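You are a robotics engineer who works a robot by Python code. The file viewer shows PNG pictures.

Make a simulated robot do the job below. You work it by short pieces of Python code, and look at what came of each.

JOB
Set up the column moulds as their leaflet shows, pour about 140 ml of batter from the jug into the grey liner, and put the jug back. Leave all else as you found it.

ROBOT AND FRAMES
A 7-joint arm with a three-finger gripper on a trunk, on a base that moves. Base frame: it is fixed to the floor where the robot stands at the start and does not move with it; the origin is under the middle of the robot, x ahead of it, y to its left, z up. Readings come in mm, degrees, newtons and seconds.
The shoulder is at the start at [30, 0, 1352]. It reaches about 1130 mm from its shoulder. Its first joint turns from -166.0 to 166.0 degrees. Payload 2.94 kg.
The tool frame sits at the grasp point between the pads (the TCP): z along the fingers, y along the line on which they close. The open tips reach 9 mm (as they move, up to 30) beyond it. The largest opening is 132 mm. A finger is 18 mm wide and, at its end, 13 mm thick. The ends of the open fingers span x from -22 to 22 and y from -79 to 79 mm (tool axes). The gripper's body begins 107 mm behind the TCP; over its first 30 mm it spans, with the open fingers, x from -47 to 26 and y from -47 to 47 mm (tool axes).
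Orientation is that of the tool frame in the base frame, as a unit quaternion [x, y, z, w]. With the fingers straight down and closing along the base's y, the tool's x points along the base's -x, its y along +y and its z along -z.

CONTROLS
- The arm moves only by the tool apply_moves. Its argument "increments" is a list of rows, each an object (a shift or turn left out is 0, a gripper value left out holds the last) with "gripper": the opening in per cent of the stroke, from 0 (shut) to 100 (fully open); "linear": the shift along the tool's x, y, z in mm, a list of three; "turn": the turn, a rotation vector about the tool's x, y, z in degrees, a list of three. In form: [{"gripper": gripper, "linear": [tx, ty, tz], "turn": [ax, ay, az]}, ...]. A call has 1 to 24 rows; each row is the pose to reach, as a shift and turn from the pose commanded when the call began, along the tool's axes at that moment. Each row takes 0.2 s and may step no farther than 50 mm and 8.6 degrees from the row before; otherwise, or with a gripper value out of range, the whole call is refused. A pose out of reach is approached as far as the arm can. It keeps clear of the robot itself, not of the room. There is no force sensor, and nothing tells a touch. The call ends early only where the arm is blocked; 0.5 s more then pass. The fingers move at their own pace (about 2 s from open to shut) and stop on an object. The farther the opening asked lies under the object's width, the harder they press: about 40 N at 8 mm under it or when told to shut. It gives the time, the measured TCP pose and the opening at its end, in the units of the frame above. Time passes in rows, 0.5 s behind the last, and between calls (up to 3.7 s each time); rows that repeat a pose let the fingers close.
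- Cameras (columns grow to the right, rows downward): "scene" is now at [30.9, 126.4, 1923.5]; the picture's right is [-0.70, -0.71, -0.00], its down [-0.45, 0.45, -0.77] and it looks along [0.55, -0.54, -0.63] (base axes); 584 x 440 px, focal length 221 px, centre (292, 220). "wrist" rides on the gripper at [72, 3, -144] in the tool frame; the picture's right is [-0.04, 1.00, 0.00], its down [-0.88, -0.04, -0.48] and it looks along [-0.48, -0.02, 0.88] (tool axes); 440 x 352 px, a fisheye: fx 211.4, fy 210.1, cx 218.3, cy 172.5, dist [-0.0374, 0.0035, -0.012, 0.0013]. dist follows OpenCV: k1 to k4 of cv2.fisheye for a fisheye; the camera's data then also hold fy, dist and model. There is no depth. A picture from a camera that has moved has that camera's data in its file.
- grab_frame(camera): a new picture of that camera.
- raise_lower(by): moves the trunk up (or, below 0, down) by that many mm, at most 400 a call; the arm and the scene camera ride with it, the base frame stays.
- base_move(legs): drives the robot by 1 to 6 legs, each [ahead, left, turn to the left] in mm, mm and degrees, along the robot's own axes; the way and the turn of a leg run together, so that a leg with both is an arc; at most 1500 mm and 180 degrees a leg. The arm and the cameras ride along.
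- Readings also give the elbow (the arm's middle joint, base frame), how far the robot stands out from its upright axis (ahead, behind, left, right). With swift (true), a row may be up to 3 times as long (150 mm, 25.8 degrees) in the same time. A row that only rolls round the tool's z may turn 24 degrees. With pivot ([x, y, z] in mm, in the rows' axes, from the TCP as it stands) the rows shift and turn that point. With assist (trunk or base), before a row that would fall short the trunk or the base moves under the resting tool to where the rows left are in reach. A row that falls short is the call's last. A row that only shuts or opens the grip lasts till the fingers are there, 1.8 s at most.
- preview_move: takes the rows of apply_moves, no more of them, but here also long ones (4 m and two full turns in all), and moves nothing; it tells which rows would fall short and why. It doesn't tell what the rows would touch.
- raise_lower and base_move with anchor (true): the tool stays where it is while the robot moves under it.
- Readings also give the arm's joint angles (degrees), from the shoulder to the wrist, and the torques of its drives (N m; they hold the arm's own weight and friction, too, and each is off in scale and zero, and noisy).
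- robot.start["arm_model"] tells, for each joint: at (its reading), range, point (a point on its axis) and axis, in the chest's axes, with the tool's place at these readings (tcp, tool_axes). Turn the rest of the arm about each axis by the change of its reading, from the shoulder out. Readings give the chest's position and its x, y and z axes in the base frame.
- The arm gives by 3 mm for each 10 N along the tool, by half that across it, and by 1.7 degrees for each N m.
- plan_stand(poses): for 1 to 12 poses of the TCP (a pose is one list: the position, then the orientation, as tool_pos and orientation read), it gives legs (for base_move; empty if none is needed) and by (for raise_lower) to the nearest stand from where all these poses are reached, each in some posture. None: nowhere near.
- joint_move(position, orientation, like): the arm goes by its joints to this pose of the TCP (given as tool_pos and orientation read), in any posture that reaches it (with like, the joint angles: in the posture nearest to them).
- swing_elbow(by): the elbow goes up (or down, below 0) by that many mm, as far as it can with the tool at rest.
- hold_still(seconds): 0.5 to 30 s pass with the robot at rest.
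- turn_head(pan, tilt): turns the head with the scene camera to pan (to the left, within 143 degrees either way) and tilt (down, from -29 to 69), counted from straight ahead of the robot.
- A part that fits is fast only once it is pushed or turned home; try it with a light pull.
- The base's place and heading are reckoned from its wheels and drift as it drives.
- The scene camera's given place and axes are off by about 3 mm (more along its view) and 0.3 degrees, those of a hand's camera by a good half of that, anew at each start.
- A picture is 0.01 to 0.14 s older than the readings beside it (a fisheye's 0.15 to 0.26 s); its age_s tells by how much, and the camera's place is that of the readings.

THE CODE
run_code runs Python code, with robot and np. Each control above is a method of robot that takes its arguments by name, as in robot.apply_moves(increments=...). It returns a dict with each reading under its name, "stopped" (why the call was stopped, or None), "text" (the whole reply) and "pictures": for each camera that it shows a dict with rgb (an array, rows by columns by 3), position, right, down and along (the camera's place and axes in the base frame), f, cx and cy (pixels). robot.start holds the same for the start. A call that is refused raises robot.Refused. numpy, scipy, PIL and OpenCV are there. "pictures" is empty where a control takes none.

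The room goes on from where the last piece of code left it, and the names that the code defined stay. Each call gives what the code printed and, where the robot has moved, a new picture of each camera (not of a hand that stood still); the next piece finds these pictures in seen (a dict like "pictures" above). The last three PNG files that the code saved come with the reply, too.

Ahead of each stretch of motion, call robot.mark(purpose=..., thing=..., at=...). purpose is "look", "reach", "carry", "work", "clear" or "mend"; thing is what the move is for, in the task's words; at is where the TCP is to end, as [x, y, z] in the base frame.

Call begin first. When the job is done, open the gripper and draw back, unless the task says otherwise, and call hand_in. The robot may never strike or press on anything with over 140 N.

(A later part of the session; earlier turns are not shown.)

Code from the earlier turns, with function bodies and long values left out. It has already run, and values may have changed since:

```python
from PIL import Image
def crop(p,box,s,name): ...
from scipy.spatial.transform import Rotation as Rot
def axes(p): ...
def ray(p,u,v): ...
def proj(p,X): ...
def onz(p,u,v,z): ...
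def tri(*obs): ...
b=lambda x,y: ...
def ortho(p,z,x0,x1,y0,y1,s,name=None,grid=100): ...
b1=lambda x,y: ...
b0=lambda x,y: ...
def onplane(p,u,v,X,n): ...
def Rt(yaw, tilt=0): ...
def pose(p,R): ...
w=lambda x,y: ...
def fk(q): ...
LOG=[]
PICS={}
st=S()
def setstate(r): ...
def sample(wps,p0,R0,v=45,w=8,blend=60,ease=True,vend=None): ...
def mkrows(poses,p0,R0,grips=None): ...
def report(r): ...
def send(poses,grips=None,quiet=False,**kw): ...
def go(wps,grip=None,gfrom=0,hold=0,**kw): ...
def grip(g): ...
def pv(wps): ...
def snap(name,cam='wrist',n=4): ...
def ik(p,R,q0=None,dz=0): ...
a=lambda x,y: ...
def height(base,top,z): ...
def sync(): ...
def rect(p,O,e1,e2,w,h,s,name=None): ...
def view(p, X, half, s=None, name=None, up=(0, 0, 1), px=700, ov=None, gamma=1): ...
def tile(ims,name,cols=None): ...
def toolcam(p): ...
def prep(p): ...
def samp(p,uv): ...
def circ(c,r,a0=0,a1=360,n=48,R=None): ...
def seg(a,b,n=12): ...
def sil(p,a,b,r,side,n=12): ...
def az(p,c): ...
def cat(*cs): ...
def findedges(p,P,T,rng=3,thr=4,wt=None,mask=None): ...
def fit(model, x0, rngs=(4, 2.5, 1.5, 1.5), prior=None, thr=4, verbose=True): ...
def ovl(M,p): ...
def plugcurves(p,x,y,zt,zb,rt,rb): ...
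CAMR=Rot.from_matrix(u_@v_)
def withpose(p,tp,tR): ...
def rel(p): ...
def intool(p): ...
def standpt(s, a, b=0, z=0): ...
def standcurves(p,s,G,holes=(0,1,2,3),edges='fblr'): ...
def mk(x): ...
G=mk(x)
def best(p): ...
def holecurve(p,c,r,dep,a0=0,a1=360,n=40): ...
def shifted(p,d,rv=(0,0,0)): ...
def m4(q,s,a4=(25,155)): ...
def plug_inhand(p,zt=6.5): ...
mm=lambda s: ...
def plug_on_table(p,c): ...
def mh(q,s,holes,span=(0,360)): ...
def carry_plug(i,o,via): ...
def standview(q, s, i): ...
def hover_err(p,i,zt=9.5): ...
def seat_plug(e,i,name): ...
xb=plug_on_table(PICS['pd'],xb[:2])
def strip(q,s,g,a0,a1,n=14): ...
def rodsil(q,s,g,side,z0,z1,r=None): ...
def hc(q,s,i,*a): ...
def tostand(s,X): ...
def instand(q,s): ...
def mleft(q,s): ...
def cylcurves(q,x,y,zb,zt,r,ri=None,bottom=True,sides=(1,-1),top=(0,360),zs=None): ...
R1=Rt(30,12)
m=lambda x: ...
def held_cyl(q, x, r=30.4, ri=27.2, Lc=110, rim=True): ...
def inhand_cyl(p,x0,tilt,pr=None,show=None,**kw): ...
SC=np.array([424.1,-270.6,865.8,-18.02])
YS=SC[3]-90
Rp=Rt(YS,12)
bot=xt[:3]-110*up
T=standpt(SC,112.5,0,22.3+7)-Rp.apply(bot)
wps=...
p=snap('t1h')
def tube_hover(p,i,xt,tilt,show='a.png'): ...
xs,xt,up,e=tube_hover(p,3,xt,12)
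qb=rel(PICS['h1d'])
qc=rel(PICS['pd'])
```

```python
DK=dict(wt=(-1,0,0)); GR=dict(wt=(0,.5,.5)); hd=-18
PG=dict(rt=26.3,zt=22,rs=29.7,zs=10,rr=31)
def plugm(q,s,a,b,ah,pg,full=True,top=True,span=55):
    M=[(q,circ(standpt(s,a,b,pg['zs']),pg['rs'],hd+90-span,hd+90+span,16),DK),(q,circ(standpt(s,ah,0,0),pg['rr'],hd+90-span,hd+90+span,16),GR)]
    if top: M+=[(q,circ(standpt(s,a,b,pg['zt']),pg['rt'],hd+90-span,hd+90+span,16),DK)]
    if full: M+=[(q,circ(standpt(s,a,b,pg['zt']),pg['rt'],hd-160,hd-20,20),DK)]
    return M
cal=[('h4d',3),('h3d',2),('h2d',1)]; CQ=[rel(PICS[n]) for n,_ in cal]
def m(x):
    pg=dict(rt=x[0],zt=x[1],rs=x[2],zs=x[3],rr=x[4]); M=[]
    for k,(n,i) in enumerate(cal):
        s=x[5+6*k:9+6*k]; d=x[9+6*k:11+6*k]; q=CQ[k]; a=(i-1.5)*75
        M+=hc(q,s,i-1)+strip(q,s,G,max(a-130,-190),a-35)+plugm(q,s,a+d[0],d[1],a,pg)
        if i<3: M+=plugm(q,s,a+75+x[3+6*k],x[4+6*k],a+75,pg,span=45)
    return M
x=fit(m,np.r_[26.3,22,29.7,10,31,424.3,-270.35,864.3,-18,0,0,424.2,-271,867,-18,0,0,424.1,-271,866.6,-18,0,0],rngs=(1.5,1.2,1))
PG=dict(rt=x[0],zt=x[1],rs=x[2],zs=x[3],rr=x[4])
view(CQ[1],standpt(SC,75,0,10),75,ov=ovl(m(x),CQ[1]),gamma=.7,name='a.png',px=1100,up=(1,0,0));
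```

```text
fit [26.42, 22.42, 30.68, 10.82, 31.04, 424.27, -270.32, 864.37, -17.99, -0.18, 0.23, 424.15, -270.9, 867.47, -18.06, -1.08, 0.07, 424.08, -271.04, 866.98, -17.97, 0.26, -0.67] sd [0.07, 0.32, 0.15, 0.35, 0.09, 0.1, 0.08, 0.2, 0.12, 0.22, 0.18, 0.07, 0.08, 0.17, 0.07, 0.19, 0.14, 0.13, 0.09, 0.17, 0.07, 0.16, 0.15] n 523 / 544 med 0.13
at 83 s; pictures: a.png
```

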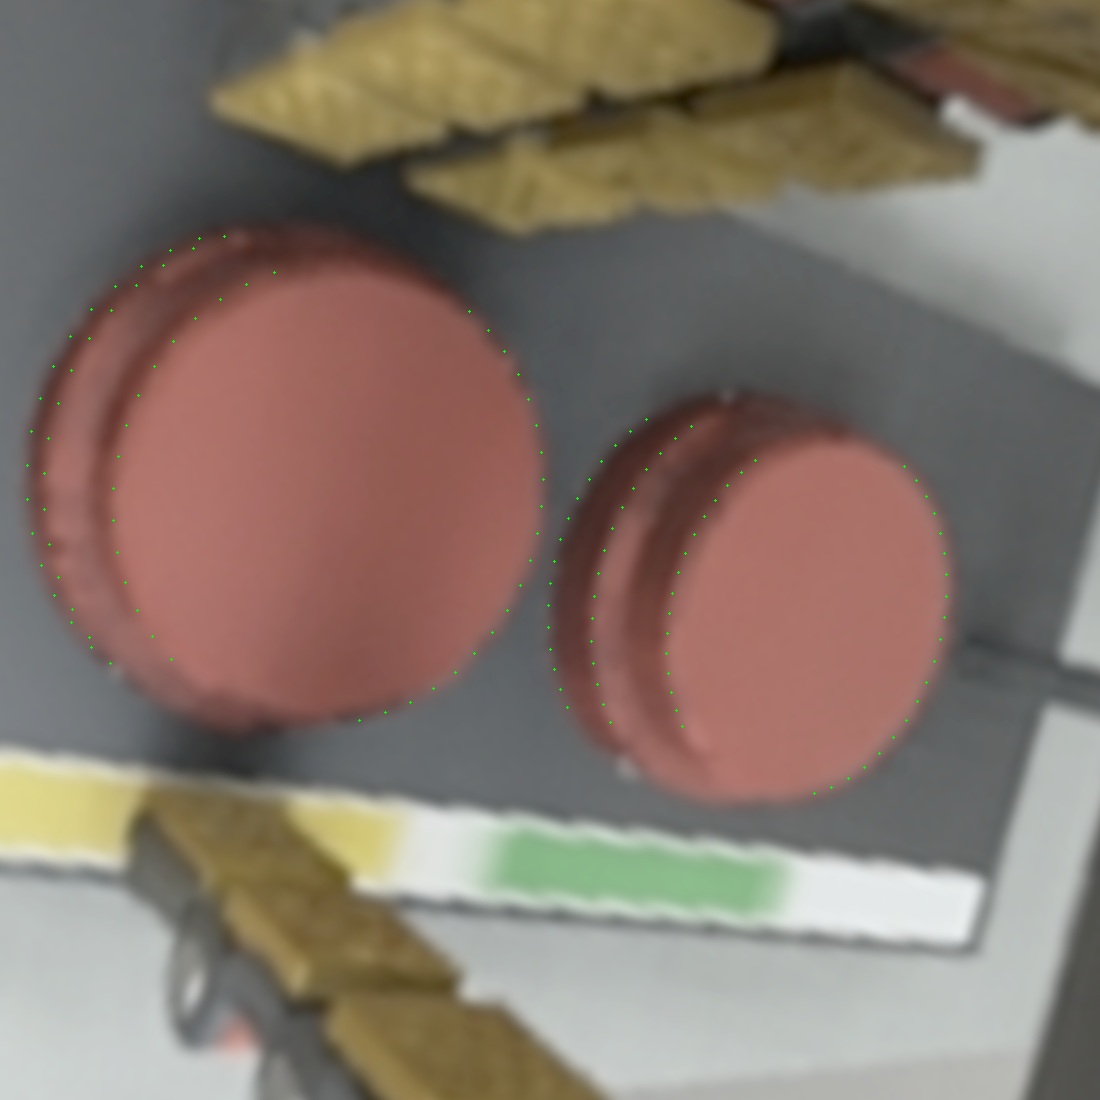

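```python
POFF={3:(-.18,.23),2:(-1.0,.07),1:(.26,-.67),0:(.2,0)}
def tube_hover(p,i,xt,tilt,s0,show='a.png',top=True):
    q=rel(p); a=(i-1.5)*75
    def m(s):
        M=strip(q,s,G,max(a-130,-190),a-5)
        if i>=1: M+=[(q,circ(standpt(s,a-75+POFF[i-1][0],POFF[i-1][1],PG['zt']),PG['rt'],n=32),DK)]
        else: M+=[(q,seg(standpt(s,-G['L'],-35),standpt(s,-G['L'],50),14))]
        M+=plugm(q,s,a+POFF[i][0],POFF[i][1],a,PG,full=False,top=top,span=45)
        for j in range(max(i-1,0),i+1):
            for sg in (-1,1): M+=[(q,seg(standpt(s,(j-1.5)*75+sg*29.5,-43),standpt(s,(j-1.5)*75+sg*29.5,-48),4))]
        return M
    s=fit(m,s0,rngs=(2.5,1.5,1.2,1),prior=lambda x:np.r_[(x[3]-SC[3])/.15])
    xt,up=inhand_cyl(p,xt,tilt); Rm=Rot.from_matrix(axes(q))*CAMR.inv()
    B=p['cp']+Rm.apply(xt[:3]-110*up); e=standpt(s,a+POFF[i][0],POFF[i][1],PG['zt'])-B
    print('to go',np.round(e,2).tolist(),'axis lean deg',np.round(np.degrees(Rm.apply(up)[:2]),2).tolist())
    view(q,standpt(s,a-40,0,20),70,ov=ovl(m(s),q)+[circ(B,30.4,n=40)[0]],up=(1,0,0),name=show,px=1000,gamma=.75)
    return s,xt,up,e
xs,xt,up,e=tube_hover(p,3,xt,12,xs[:4])
```

```text
fit [425.08, -266.63, 862.52, -18.11] sd [0.14, 0.16, 0.54, 0.11] n 95 / 124 med 0.23
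fit [-3.89, -0.21, -18.25, -0.04, 0.19] sd [0.15, 0.12, 0.28, 0.12, 0.1] n 70 / 76 med 0.17
to go [1.2, 3.78, -10.44] axis lean deg [0.15, -0.12]
at 83 s; pictures: a.png
```

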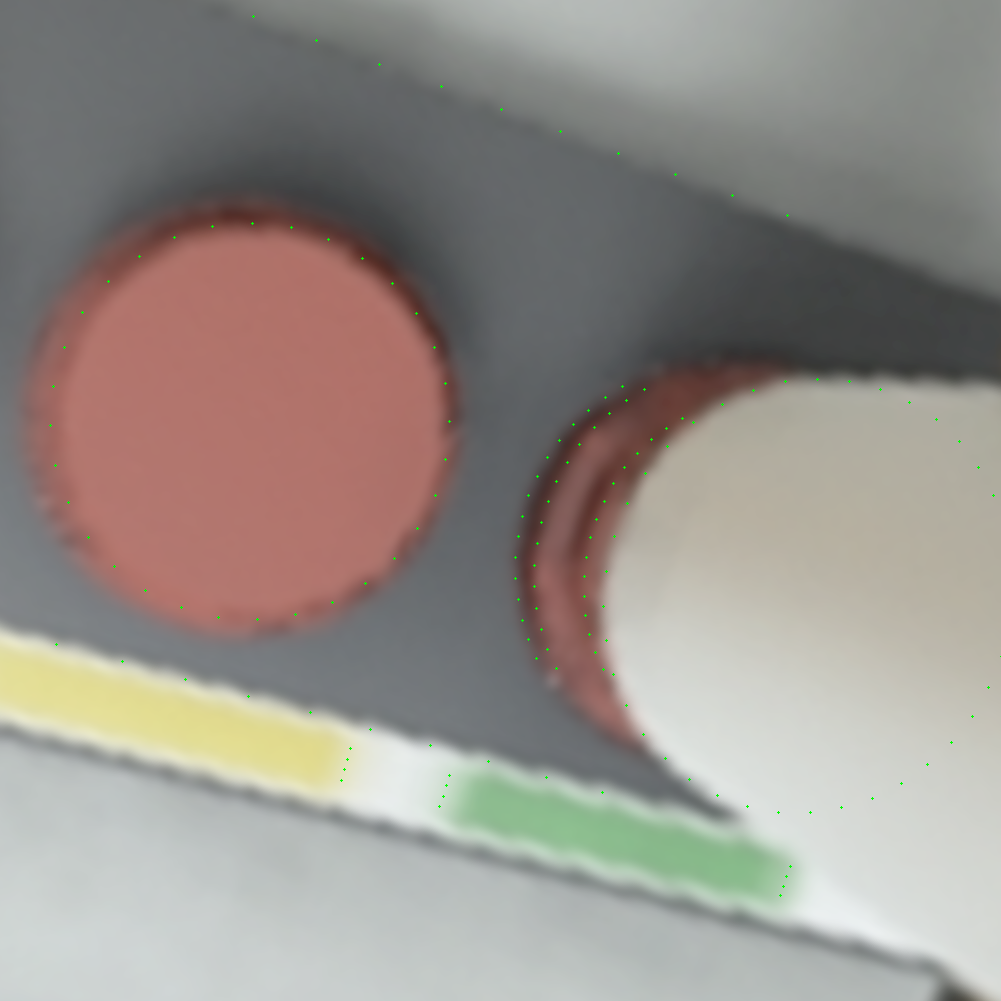

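```python
go([(st.cp+e+[0,0,2.5],Rp)],v=10,ease=False)
p=snap('t1h2'); xs,xt,up,e=tube_hover(p,3,xt,12,xs,top=False)
```

```text
t 84.6 pos [ 387.6 -378.2  981.9] err [-3.2 -4.4  3.1] rot err [-0.16, 0.08, -0.16] grip 58.8 stop None 
  q [54.9, 13.0, 38.5, 84.4, -13.7, 35.2, 50.8] tau [-0.03, -20.12, -32.89, -9.5, -0.12, 0.0, 0.01] trunk 285.0
fit [424.66, -268.58, 862.42, -18.12] sd [0.14, 0.15, 0.5, 0.1] n 77 / 108 med 0.23
fit [-3.88, -0.22, -18.25, -0.0, 0.3] sd [0.15, 0.14, 0.27, 0.12, 0.1] n 72 / 76 med 0.18
to go [-0.64, -1.93, -2.59] axis lean deg [0.02, -0.08]
at 85 s; pictures: scene, wrist, a.png
```

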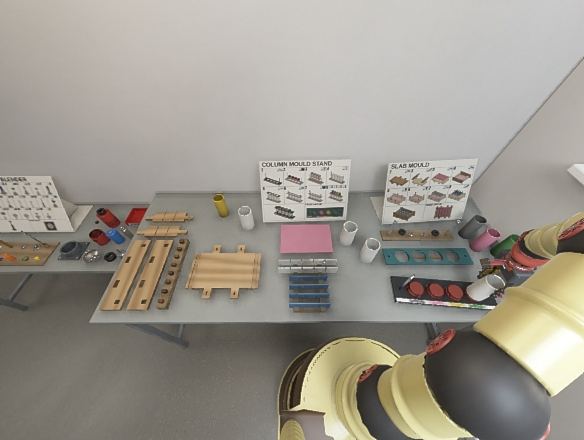

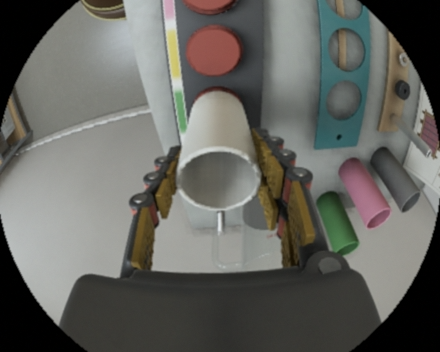

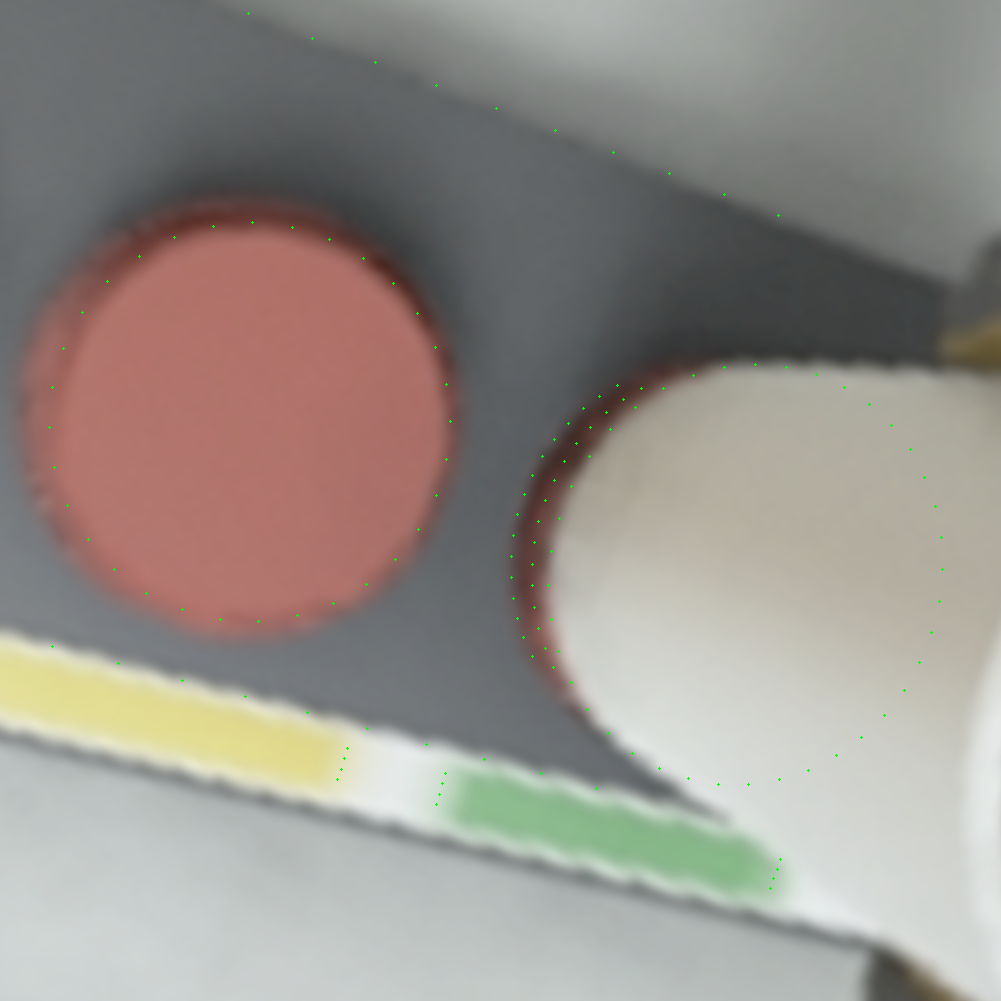

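```python
p=snap('t1h3'); print(p['position']-PICS['t1h2']['position']); xs,xt,up,e=tube_hover(p,3,xt,12,xs,top=False)
```

```text
[0. 0. 0.]
fit [424.61, -268.69, 862.56, -18.08] sd [0.14, 0.16, 0.48, 0.1] n 80 / 108 med 0.23
fit [-3.92, -0.24, -18.19, -0.02, 0.3] sd [0.15, 0.13, 0.27, 0.11, 0.1] n 72 / 76 med 0.18
to go [-0.6, -2.03, -2.4] axis lean deg [0.0, -0.08]
at 85 s; pictures: a.png
```

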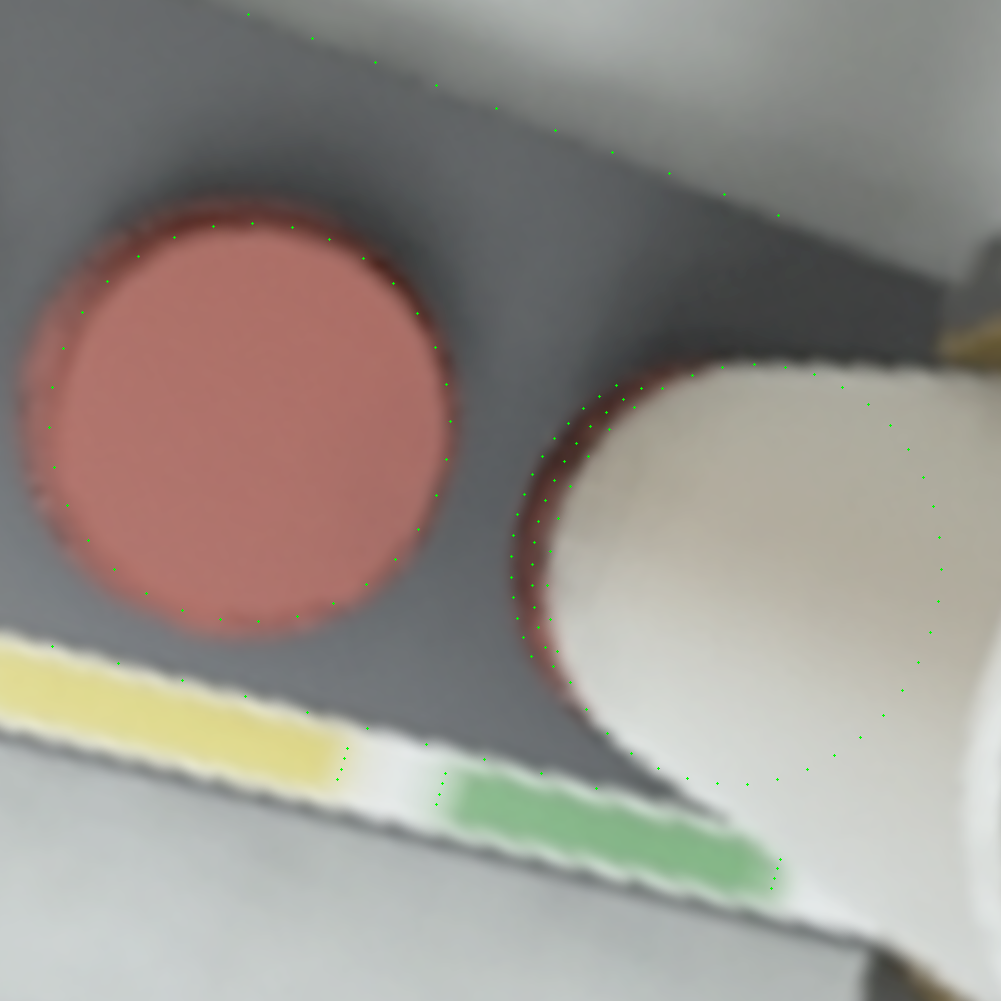

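```python
robot.mark(purpose="work",thing="tube",at=[390,-376,962])
c0=st.cp+[-.7,-2.2,0]
send([(c0+[0,0,-.5],Rp),(c0+[0,0,-3],Rp),(c0+[0,0,-7],Rp)])
p=snap('t1h4'); xs,xt,up,e=tube_hover(p,3,xt,12,xs,top=False)
```

```text
t 85.5 pos [ 387.7 -377.8  972.4] err [-2.4 -1.8  0.6] rot err [0.19, 0.18, -0.25] grip 58.8 stop None 
  q [55.0, 13.9, 38.7, 84.0, -13.7, 34.9, 50.8] tau [0.08, -19.98, -33.47, -8.98, -0.16, -0.22, 0.01] trunk 285.0
fit [424.68, -270.09, 861.53, -18.14] sd [0.14, 0.17, 0.5, 0.1] n 81 / 108 med 0.28
fit [-3.83, -0.35, -18.23, -0.11, 0.23] sd [0.14, 0.11, 0.27, 0.1, 0.1] n 76 / 76 med 0.15
to go [0.16, -1.69, 3.55] axis lean deg [0.04, -0.34]
at 85 s; pictures: scene, wrist, a.png
```

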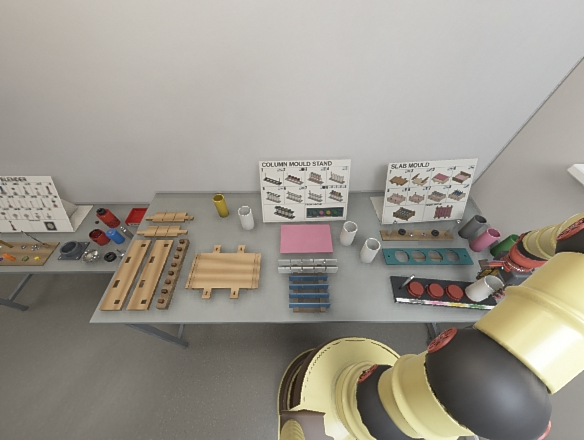

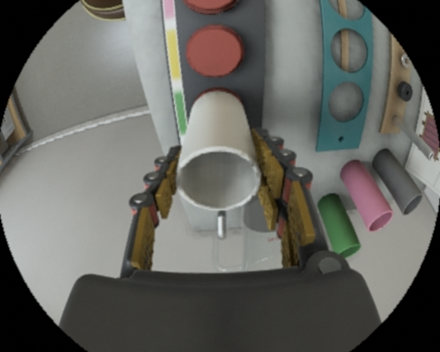

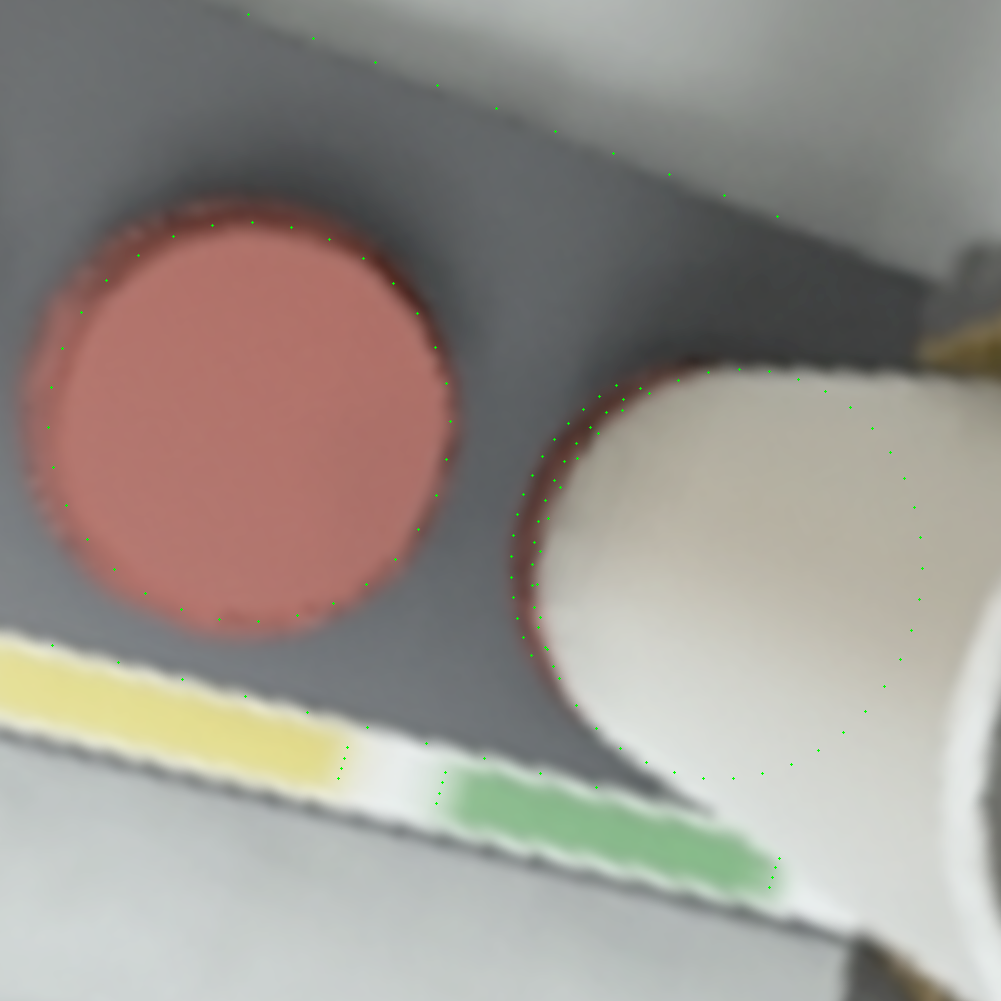

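```python
c0=st.cp+[0,-.7,0]
send([(c0+[0,0,-z],Rp) for z in (4,8,12)])
p=snap('t1h5'); xs,xt,up,e=tube_hover(p,3,xt,12,xs,top=False)
```

```text
t 86.2 pos [ 388.8 -380.5  972.9] err [-1.3 -3.8 13.1] rot err [-0.16, 0.08, -0.16] grip 58.8 stop None 
  q [55.0, 14.7, 38.6, 83.3, -13.7, 34.8, 50.8] tau [-0.4, -10.63, -18.7, -4.11, 0.0, -0.75, 0.0] trunk 285.0
fit [424.35, -270.79, 852.37, -18.18] sd [0.15, 0.15, 0.51, 0.1] n 94 / 108 med 0.23
fit [-4.11, -0.25, -18.51, 0.01, 0.67] sd [0.15, 0.13, 0.27, 0.11, 0.1] n 74 / 76 med 0.12
to go [-0.54, -1.8, 6.05] axis lean deg [-0.12, -0.47]
at 86 s; pictures: scene, wrist, a.png
```

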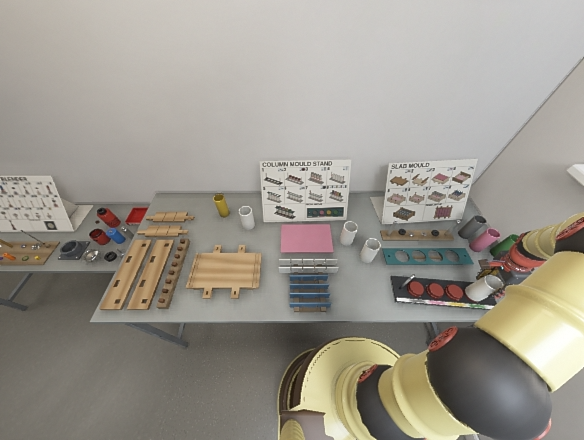

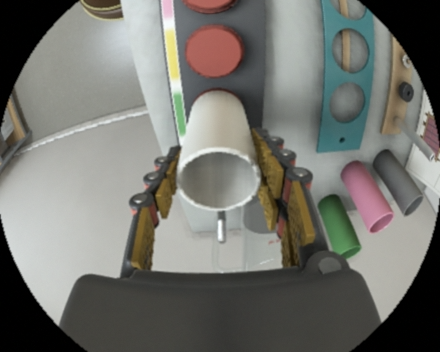

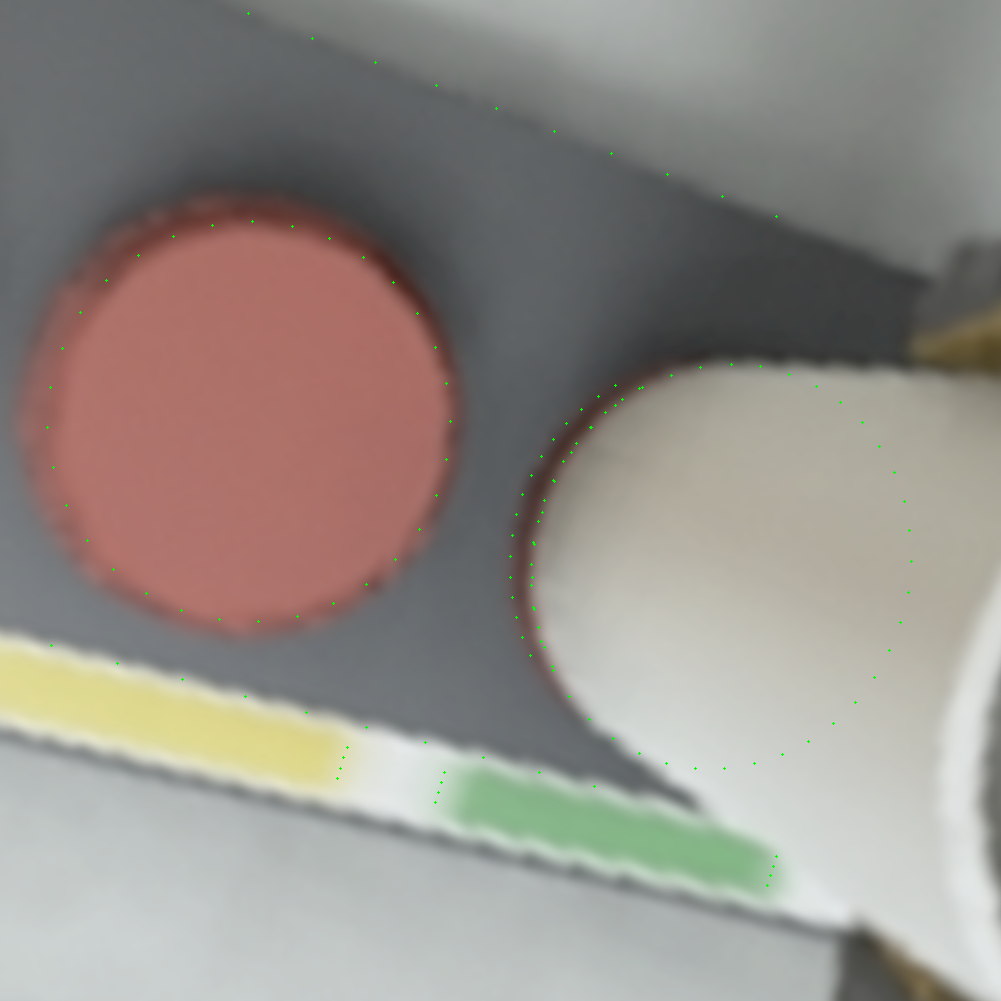

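```python
c0=st.cp.copy()
send([(c0+[0,0,-z],Rp) for z in (4,8)])
p=snap('t1h6'); xs,xt,up,e=tube_hover(p,3,xt,12,xs-[0,0,7,0],top=False)
```

```text
t 86.9 pos [ 388.1 -381.6  969.1] err [-2.  -4.9 17.3] rot err [-0.53, -0.2, -0.28] grip 58.8 stop None 
  q [54.9, 14.9, 38.9, 83.2, -14.0, 34.1, 51.4] tau [-1.39, -7.03, -11.98, -1.96, 0.35, -0.77, -0.1] trunk 285.0
fit [424.7, -270.25, 847.81, -18.11] sd [0.13, 0.15, 0.47, 0.1] n 84 / 108 med 0.18
fit [-6.9, -0.16, -13.89, 0.23, 2.25] sd [0.17, 0.14, 0.3, 0.13, 0.1] n 71 / 76 med 0.25
to go [0.07, -0.1, 13.35] axis lean deg [-0.66, -1.64]
at 87 s; pictures: scene, wrist, a.png
```

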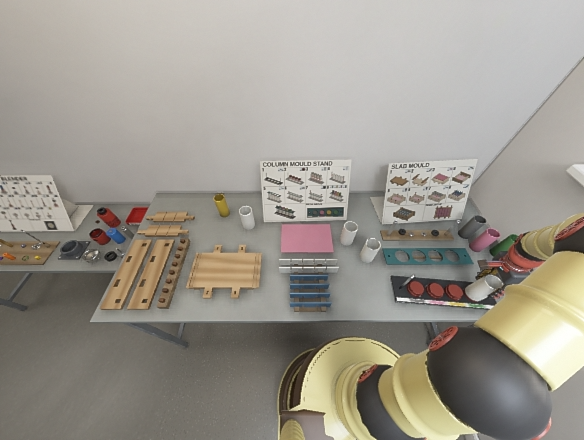

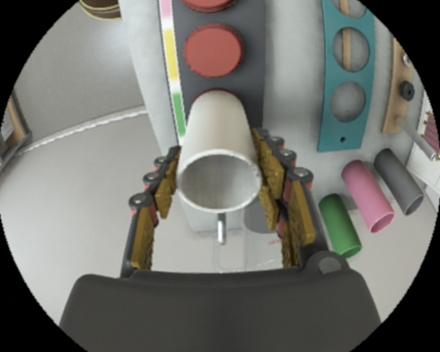

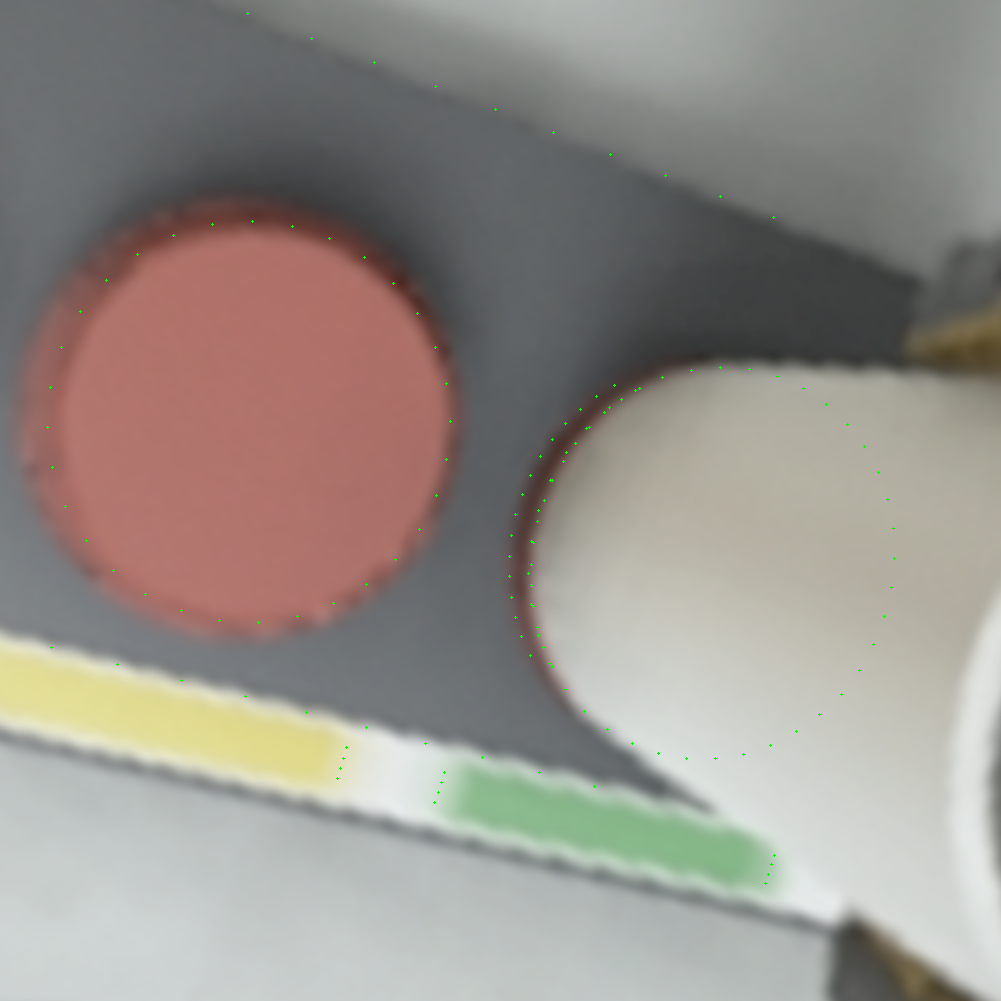

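```python
ims=[]
for n,x0 in (('t1h4',[-3.85,-.3,-18.2,0,.2]),('t1h6',[-4.6,-.3,-21,0,.6])):
    x_,u_=inhand_cyl(PICS[n],x0,12); q=intool(PICS[n]); q['Rb']=Rt(0,12).inv()
    ims.append(view(q,[4,0,15],70,ov=ovl(held_cyl(q,x_),q),up=(0,0,-1)))
tile(ims,'a.png')
```

```text
fit [-3.83, -0.34, -18.21, -0.11, 0.23] sd [0.14, 0.11, 0.27, 0.1, 0.1] n 76 / 76 med 0.15
fit [-4.67, 0.01, -20.35, 0.31, 1.13] sd [0.14, 0.12, 0.25, 0.1, 0.09] n 74 / 76 med 0.08
at 87 s; pictures: a.png
```

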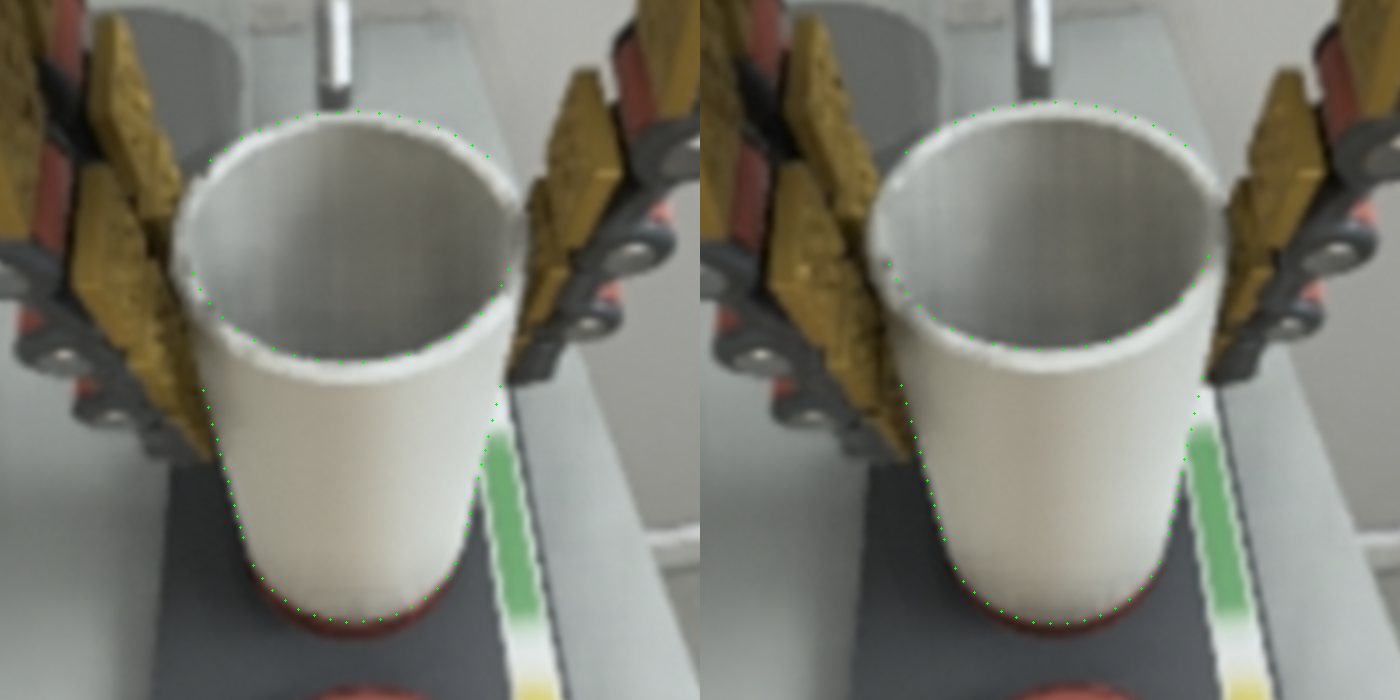

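```python
c0=st.cp.copy()
send([(c0+[0,0,z],Rp) for z in (10,17,21)])
p=snap('t1h7',n=8); xt=np.array([-4.67,0,-20.35,.3,1.1]); xs,xt,up,e=tube_hover(p,3,xt,12,xs+[0,0,14,0],top=False)
ims=[]
for n in ('t1h3','t1h4','t1h6','t1h7'):
    q=intool(PICS[n]); ims.append(view(q,[36,0,86],32,up=(0,0,-1),gamma=.6,px=600))
tile(ims,'b.png',2)
```

```text
t 88.0 pos [ 387.6 -379.4  972.9] err [-2.5 -2.7  0.1] rot err [-0.25, 0.0, -0.21] grip 58.8 stop None 
  q [55.1, 13.7, 38.9, 84.2, -13.8, 34.1, 50.9] tau [-0.54, -21.41, -33.75, -8.75, -0.36, 0.16, -0.1] trunk 285.0
fit [424.79, -270.09, 868.25, -18.19] sd [0.13, 0.17, 0.49, 0.1] n 92 / 108 med 0.28
fit [-6.93, 0.01, -15.4, 0.53, 2.21] sd [0.18, 0.16, 0.31, 0.13, 0.11] n 70 / 76 med 0.25
to go [0.45, -0.64, 11.31] axis lean deg [-0.28, -1.95]
at 88 s; pictures: scene, wrist, a.png, b.png
```

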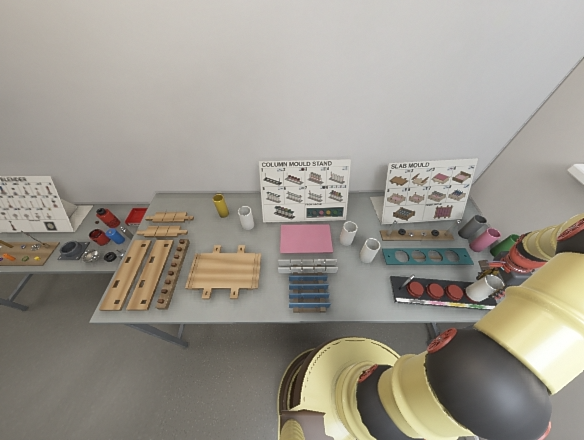

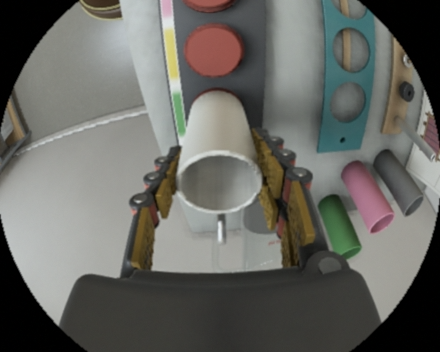

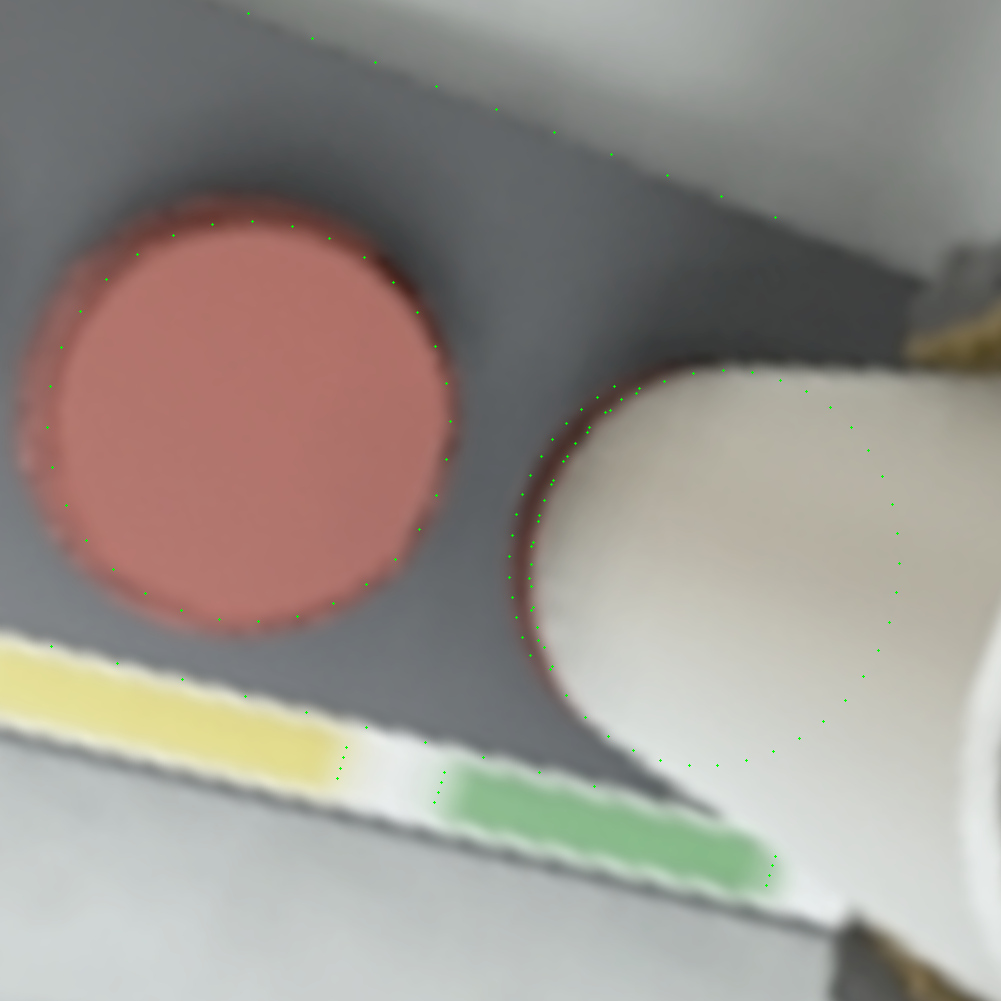

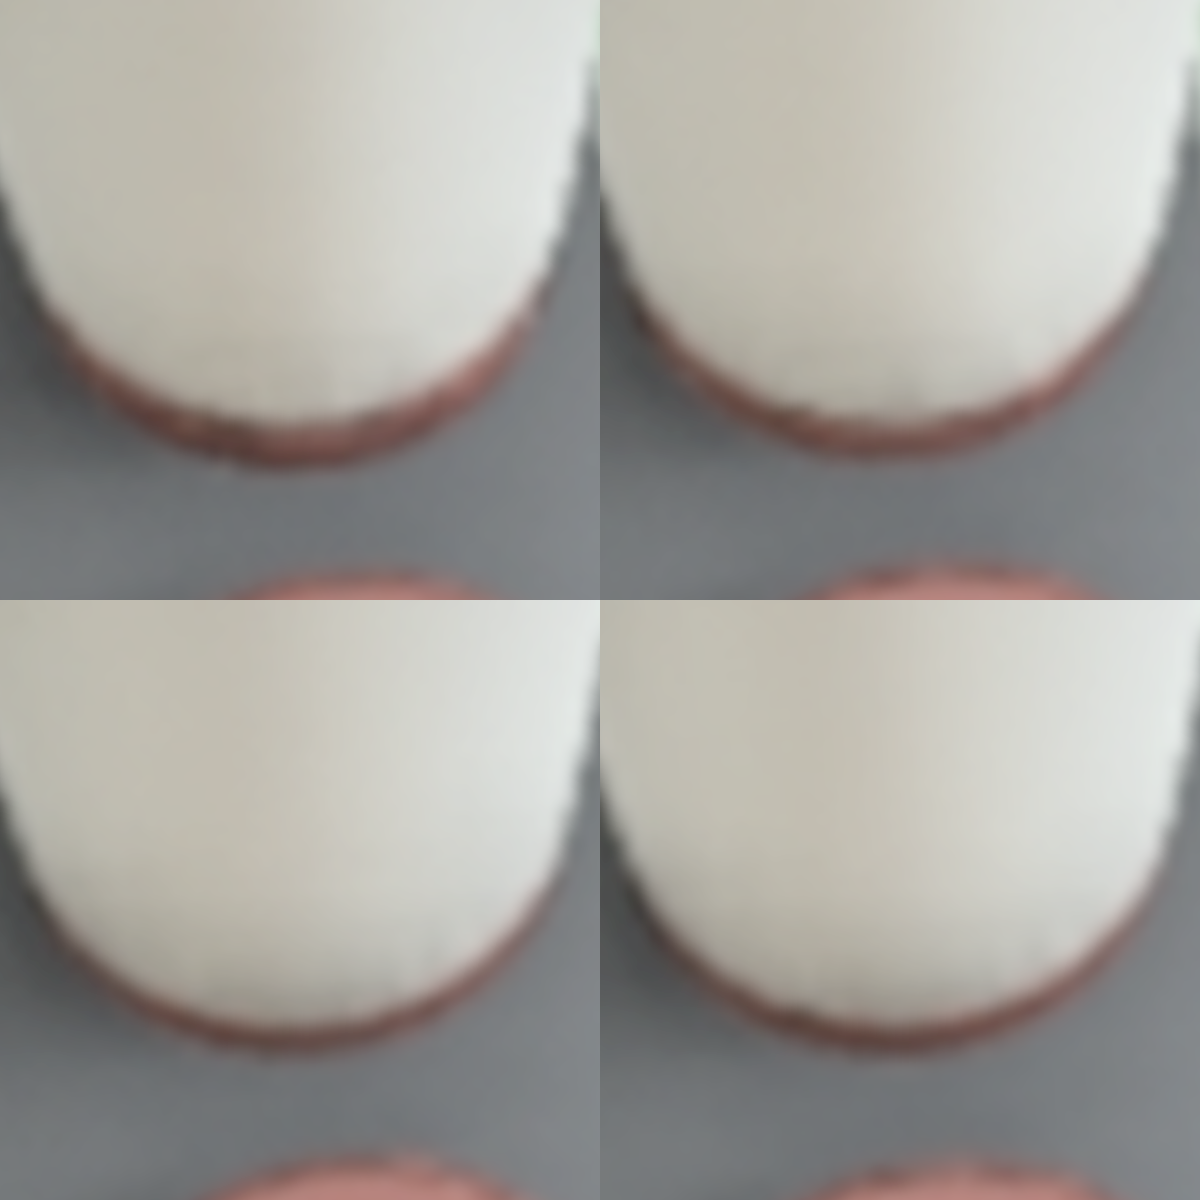

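```python
p=snap('t1h8',n=8); print(p['position']-PICS['t1h7']['position'],p['age_s'],np.abs(p['rgb'].astype(float)-PICS['t1h7']['rgb']).mean())
for n in ('t1h','t1h2','t1h4','t1h5','t1h6','t1h7','t1h8'):
    P=PICS[n]; Rc=Rot.from_matrix(axes(P))*CAMR.inv(); print(n,'cmd',P['cp'],'meas',P['tp'],'cam',P['position']-Rc.apply([72.3,2.8,-144.2]))
for cp,cR,r in LOG[-6:]:
    C=Rot.from_matrix(np.array(r['chest axes']).T); t,Q_,_=fk(r['joint angles']); print('fk',C.apply(t)+r['chest position'],r['chest position'],np.round(C.as_euler('xyz',degrees=True),2).tolist())
x_,u_=inhand_cyl(p,[-4.67,0,-20.35,.3,1.1],12,pr=lambda x:np.r_[(x[2]+20.3)/.3])
tile([np.array(Image.fromarray(PICS[n]['rgb']).crop((150,0,440,260)).resize((725,650),Image.LANCZOS)) for n in ('t1h4','t1h5','t1h6','t1h8')],'a.png',2)
```

```text
[0. 0. 0.] 0.203 1.8700305612947659
t1h cmd [ 389.6 -377.5  986.7] meas [ 387.  -383.8  989.3] cam [ 386.6 -384.7  990.1]
t1h2 cmd [ 390.8 -373.8  978.8] meas [ 387.6 -378.2  981.9] cam [ 386.9 -378.3  981.9]
t1h4 cmd [ 390.1 -376.   971.8] meas [ 387.7 -377.8  972.4] cam [ 387.6 -379.4  973.2]
t1h5 cmd [ 390.1 -376.7  959.8] meas [ 388.8 -380.5  972.9] cam [ 388.2 -381.1  972.8]
t1h6 cmd [ 390.1 -376.7  951.8] meas [ 388.1 -381.6  969.1] cam [ 388.  -382.   968.7]
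t1h7 cmd [ 390.1 -376.7  972.8] meas [ 387.6 -379.4  972.9] cam [ 386.1 -381.5  972.1]
t1h8 cmd [ 390.1 -376.7  972.8] meas [ 387.6 -379.4  972.9] cam [ 386.1 -381.5  972.1]
fk [ 388.8 -382.4  991.4] [164.2, 208.9, 1188.8] [0.16, 0.17, -13.04]
fk [ 389.7 -376.8  983.6] [164.3, 209.0, 1188.8] [0.15, 0.18, -13.04]
fk [ 389.1 -377.4  974.7] [164.3, 208.9, 1188.8] [0.16, 0.18, -13.04]
fk [ 387.7 -378.6  974.9] [160.8, 212.7, 1190.2] [0.01, 0.07, -13.04]
fk [ 388.5 -378.3  971.8] [160.1, 214.1, 1190.0] [-0.05, 0.0, -13.05]
fk [ 388.5 -378.4  975.2] [163.8, 208.9, 1190.1] [0.18, 0.19, -13.03]
fit [-5.15, 0.24, -20.73, 0.55, 1.3] sd [0.13, 0.13, 0.22, 0.11, 0.1] n 72 / 76 med 0.14
at 88 s; pictures: a.png
```

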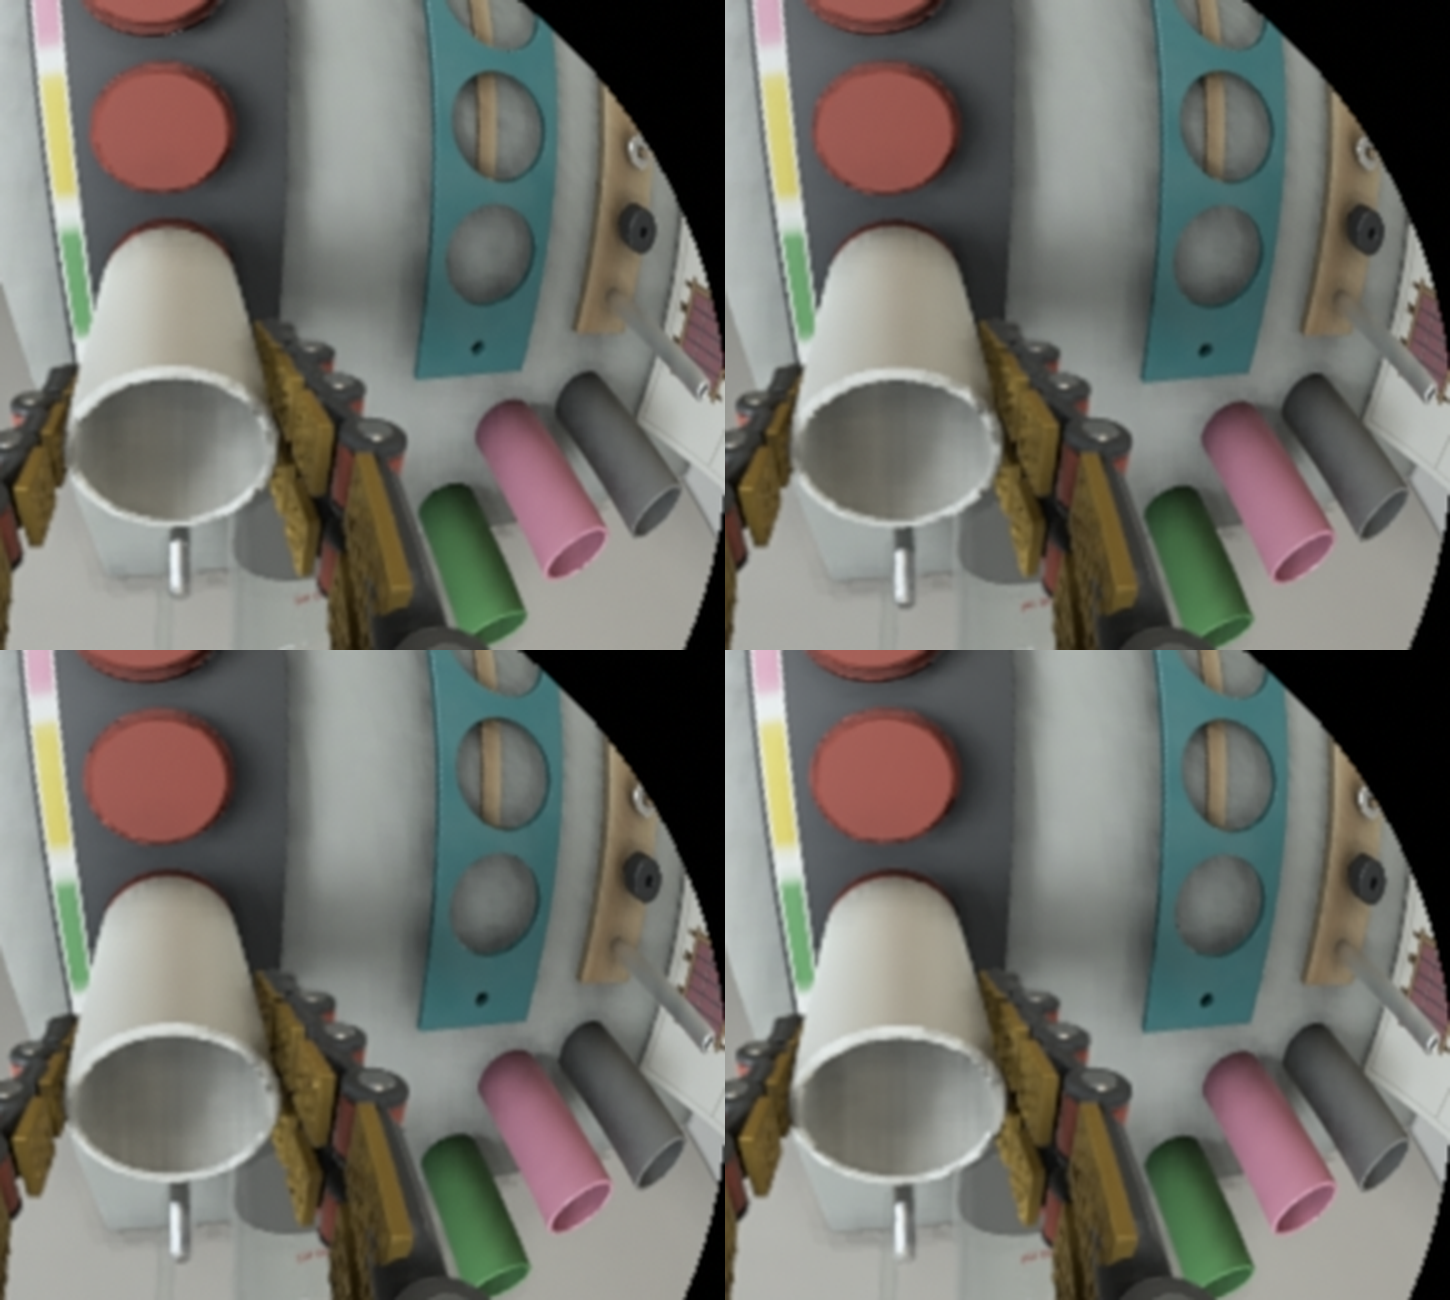

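```python
def rest(t=.5):
    r=robot.hold_still(seconds=t); setstate(r); LOG.append((st.cp.copy(),st.cR,{k:v for k,v in r.items() if k!='pictures'})); report(r)
rest()
p=snap('t1h9',n=8); xs,xt,up,e=tube_hover(p,3,[-5.15,.24,-20.7,.55,1.3],12,xs-[0,0,3,0],top=False)
ims=[]
for n in ('t1h3','t1h4','t1h6','t1h9'):
    q=intool(PICS[n]); ims.append(view(q,[36,0,86],32,up=(0,0,-1),gamma=.6,px=600))
tile(ims,'b.png',2)
```

```text
t 88.5 pos [ 387.7 -379.2  973. ] err [-2.4 -2.5  0.2] rot err [-0.25, 0.01, -0.15] grip 58.8 stop None 
  q [55.1, 13.7, 39.0, 84.2, -13.9, 34.1, 51.0] tau [-0.23, -20.82, -34.04, -8.62, -0.23, 0.22, -0.06] trunk 285.0
fit [424.75, -270.55, 866.68, -18.12] sd [0.13, 0.16, 0.46, 0.1] n 88 / 108 med 0.31
fit [-4.71, 0.39, -21.49, 0.65, 0.96] sd [0.15, 0.12, 0.25, 0.11, 0.1] n 75 / 76 med 0.08
to go [0.11, -2.09, 4.32] axis lean deg [0.24, -0.78]
at 88 s; pictures: scene, wrist, a.png, b.png
```

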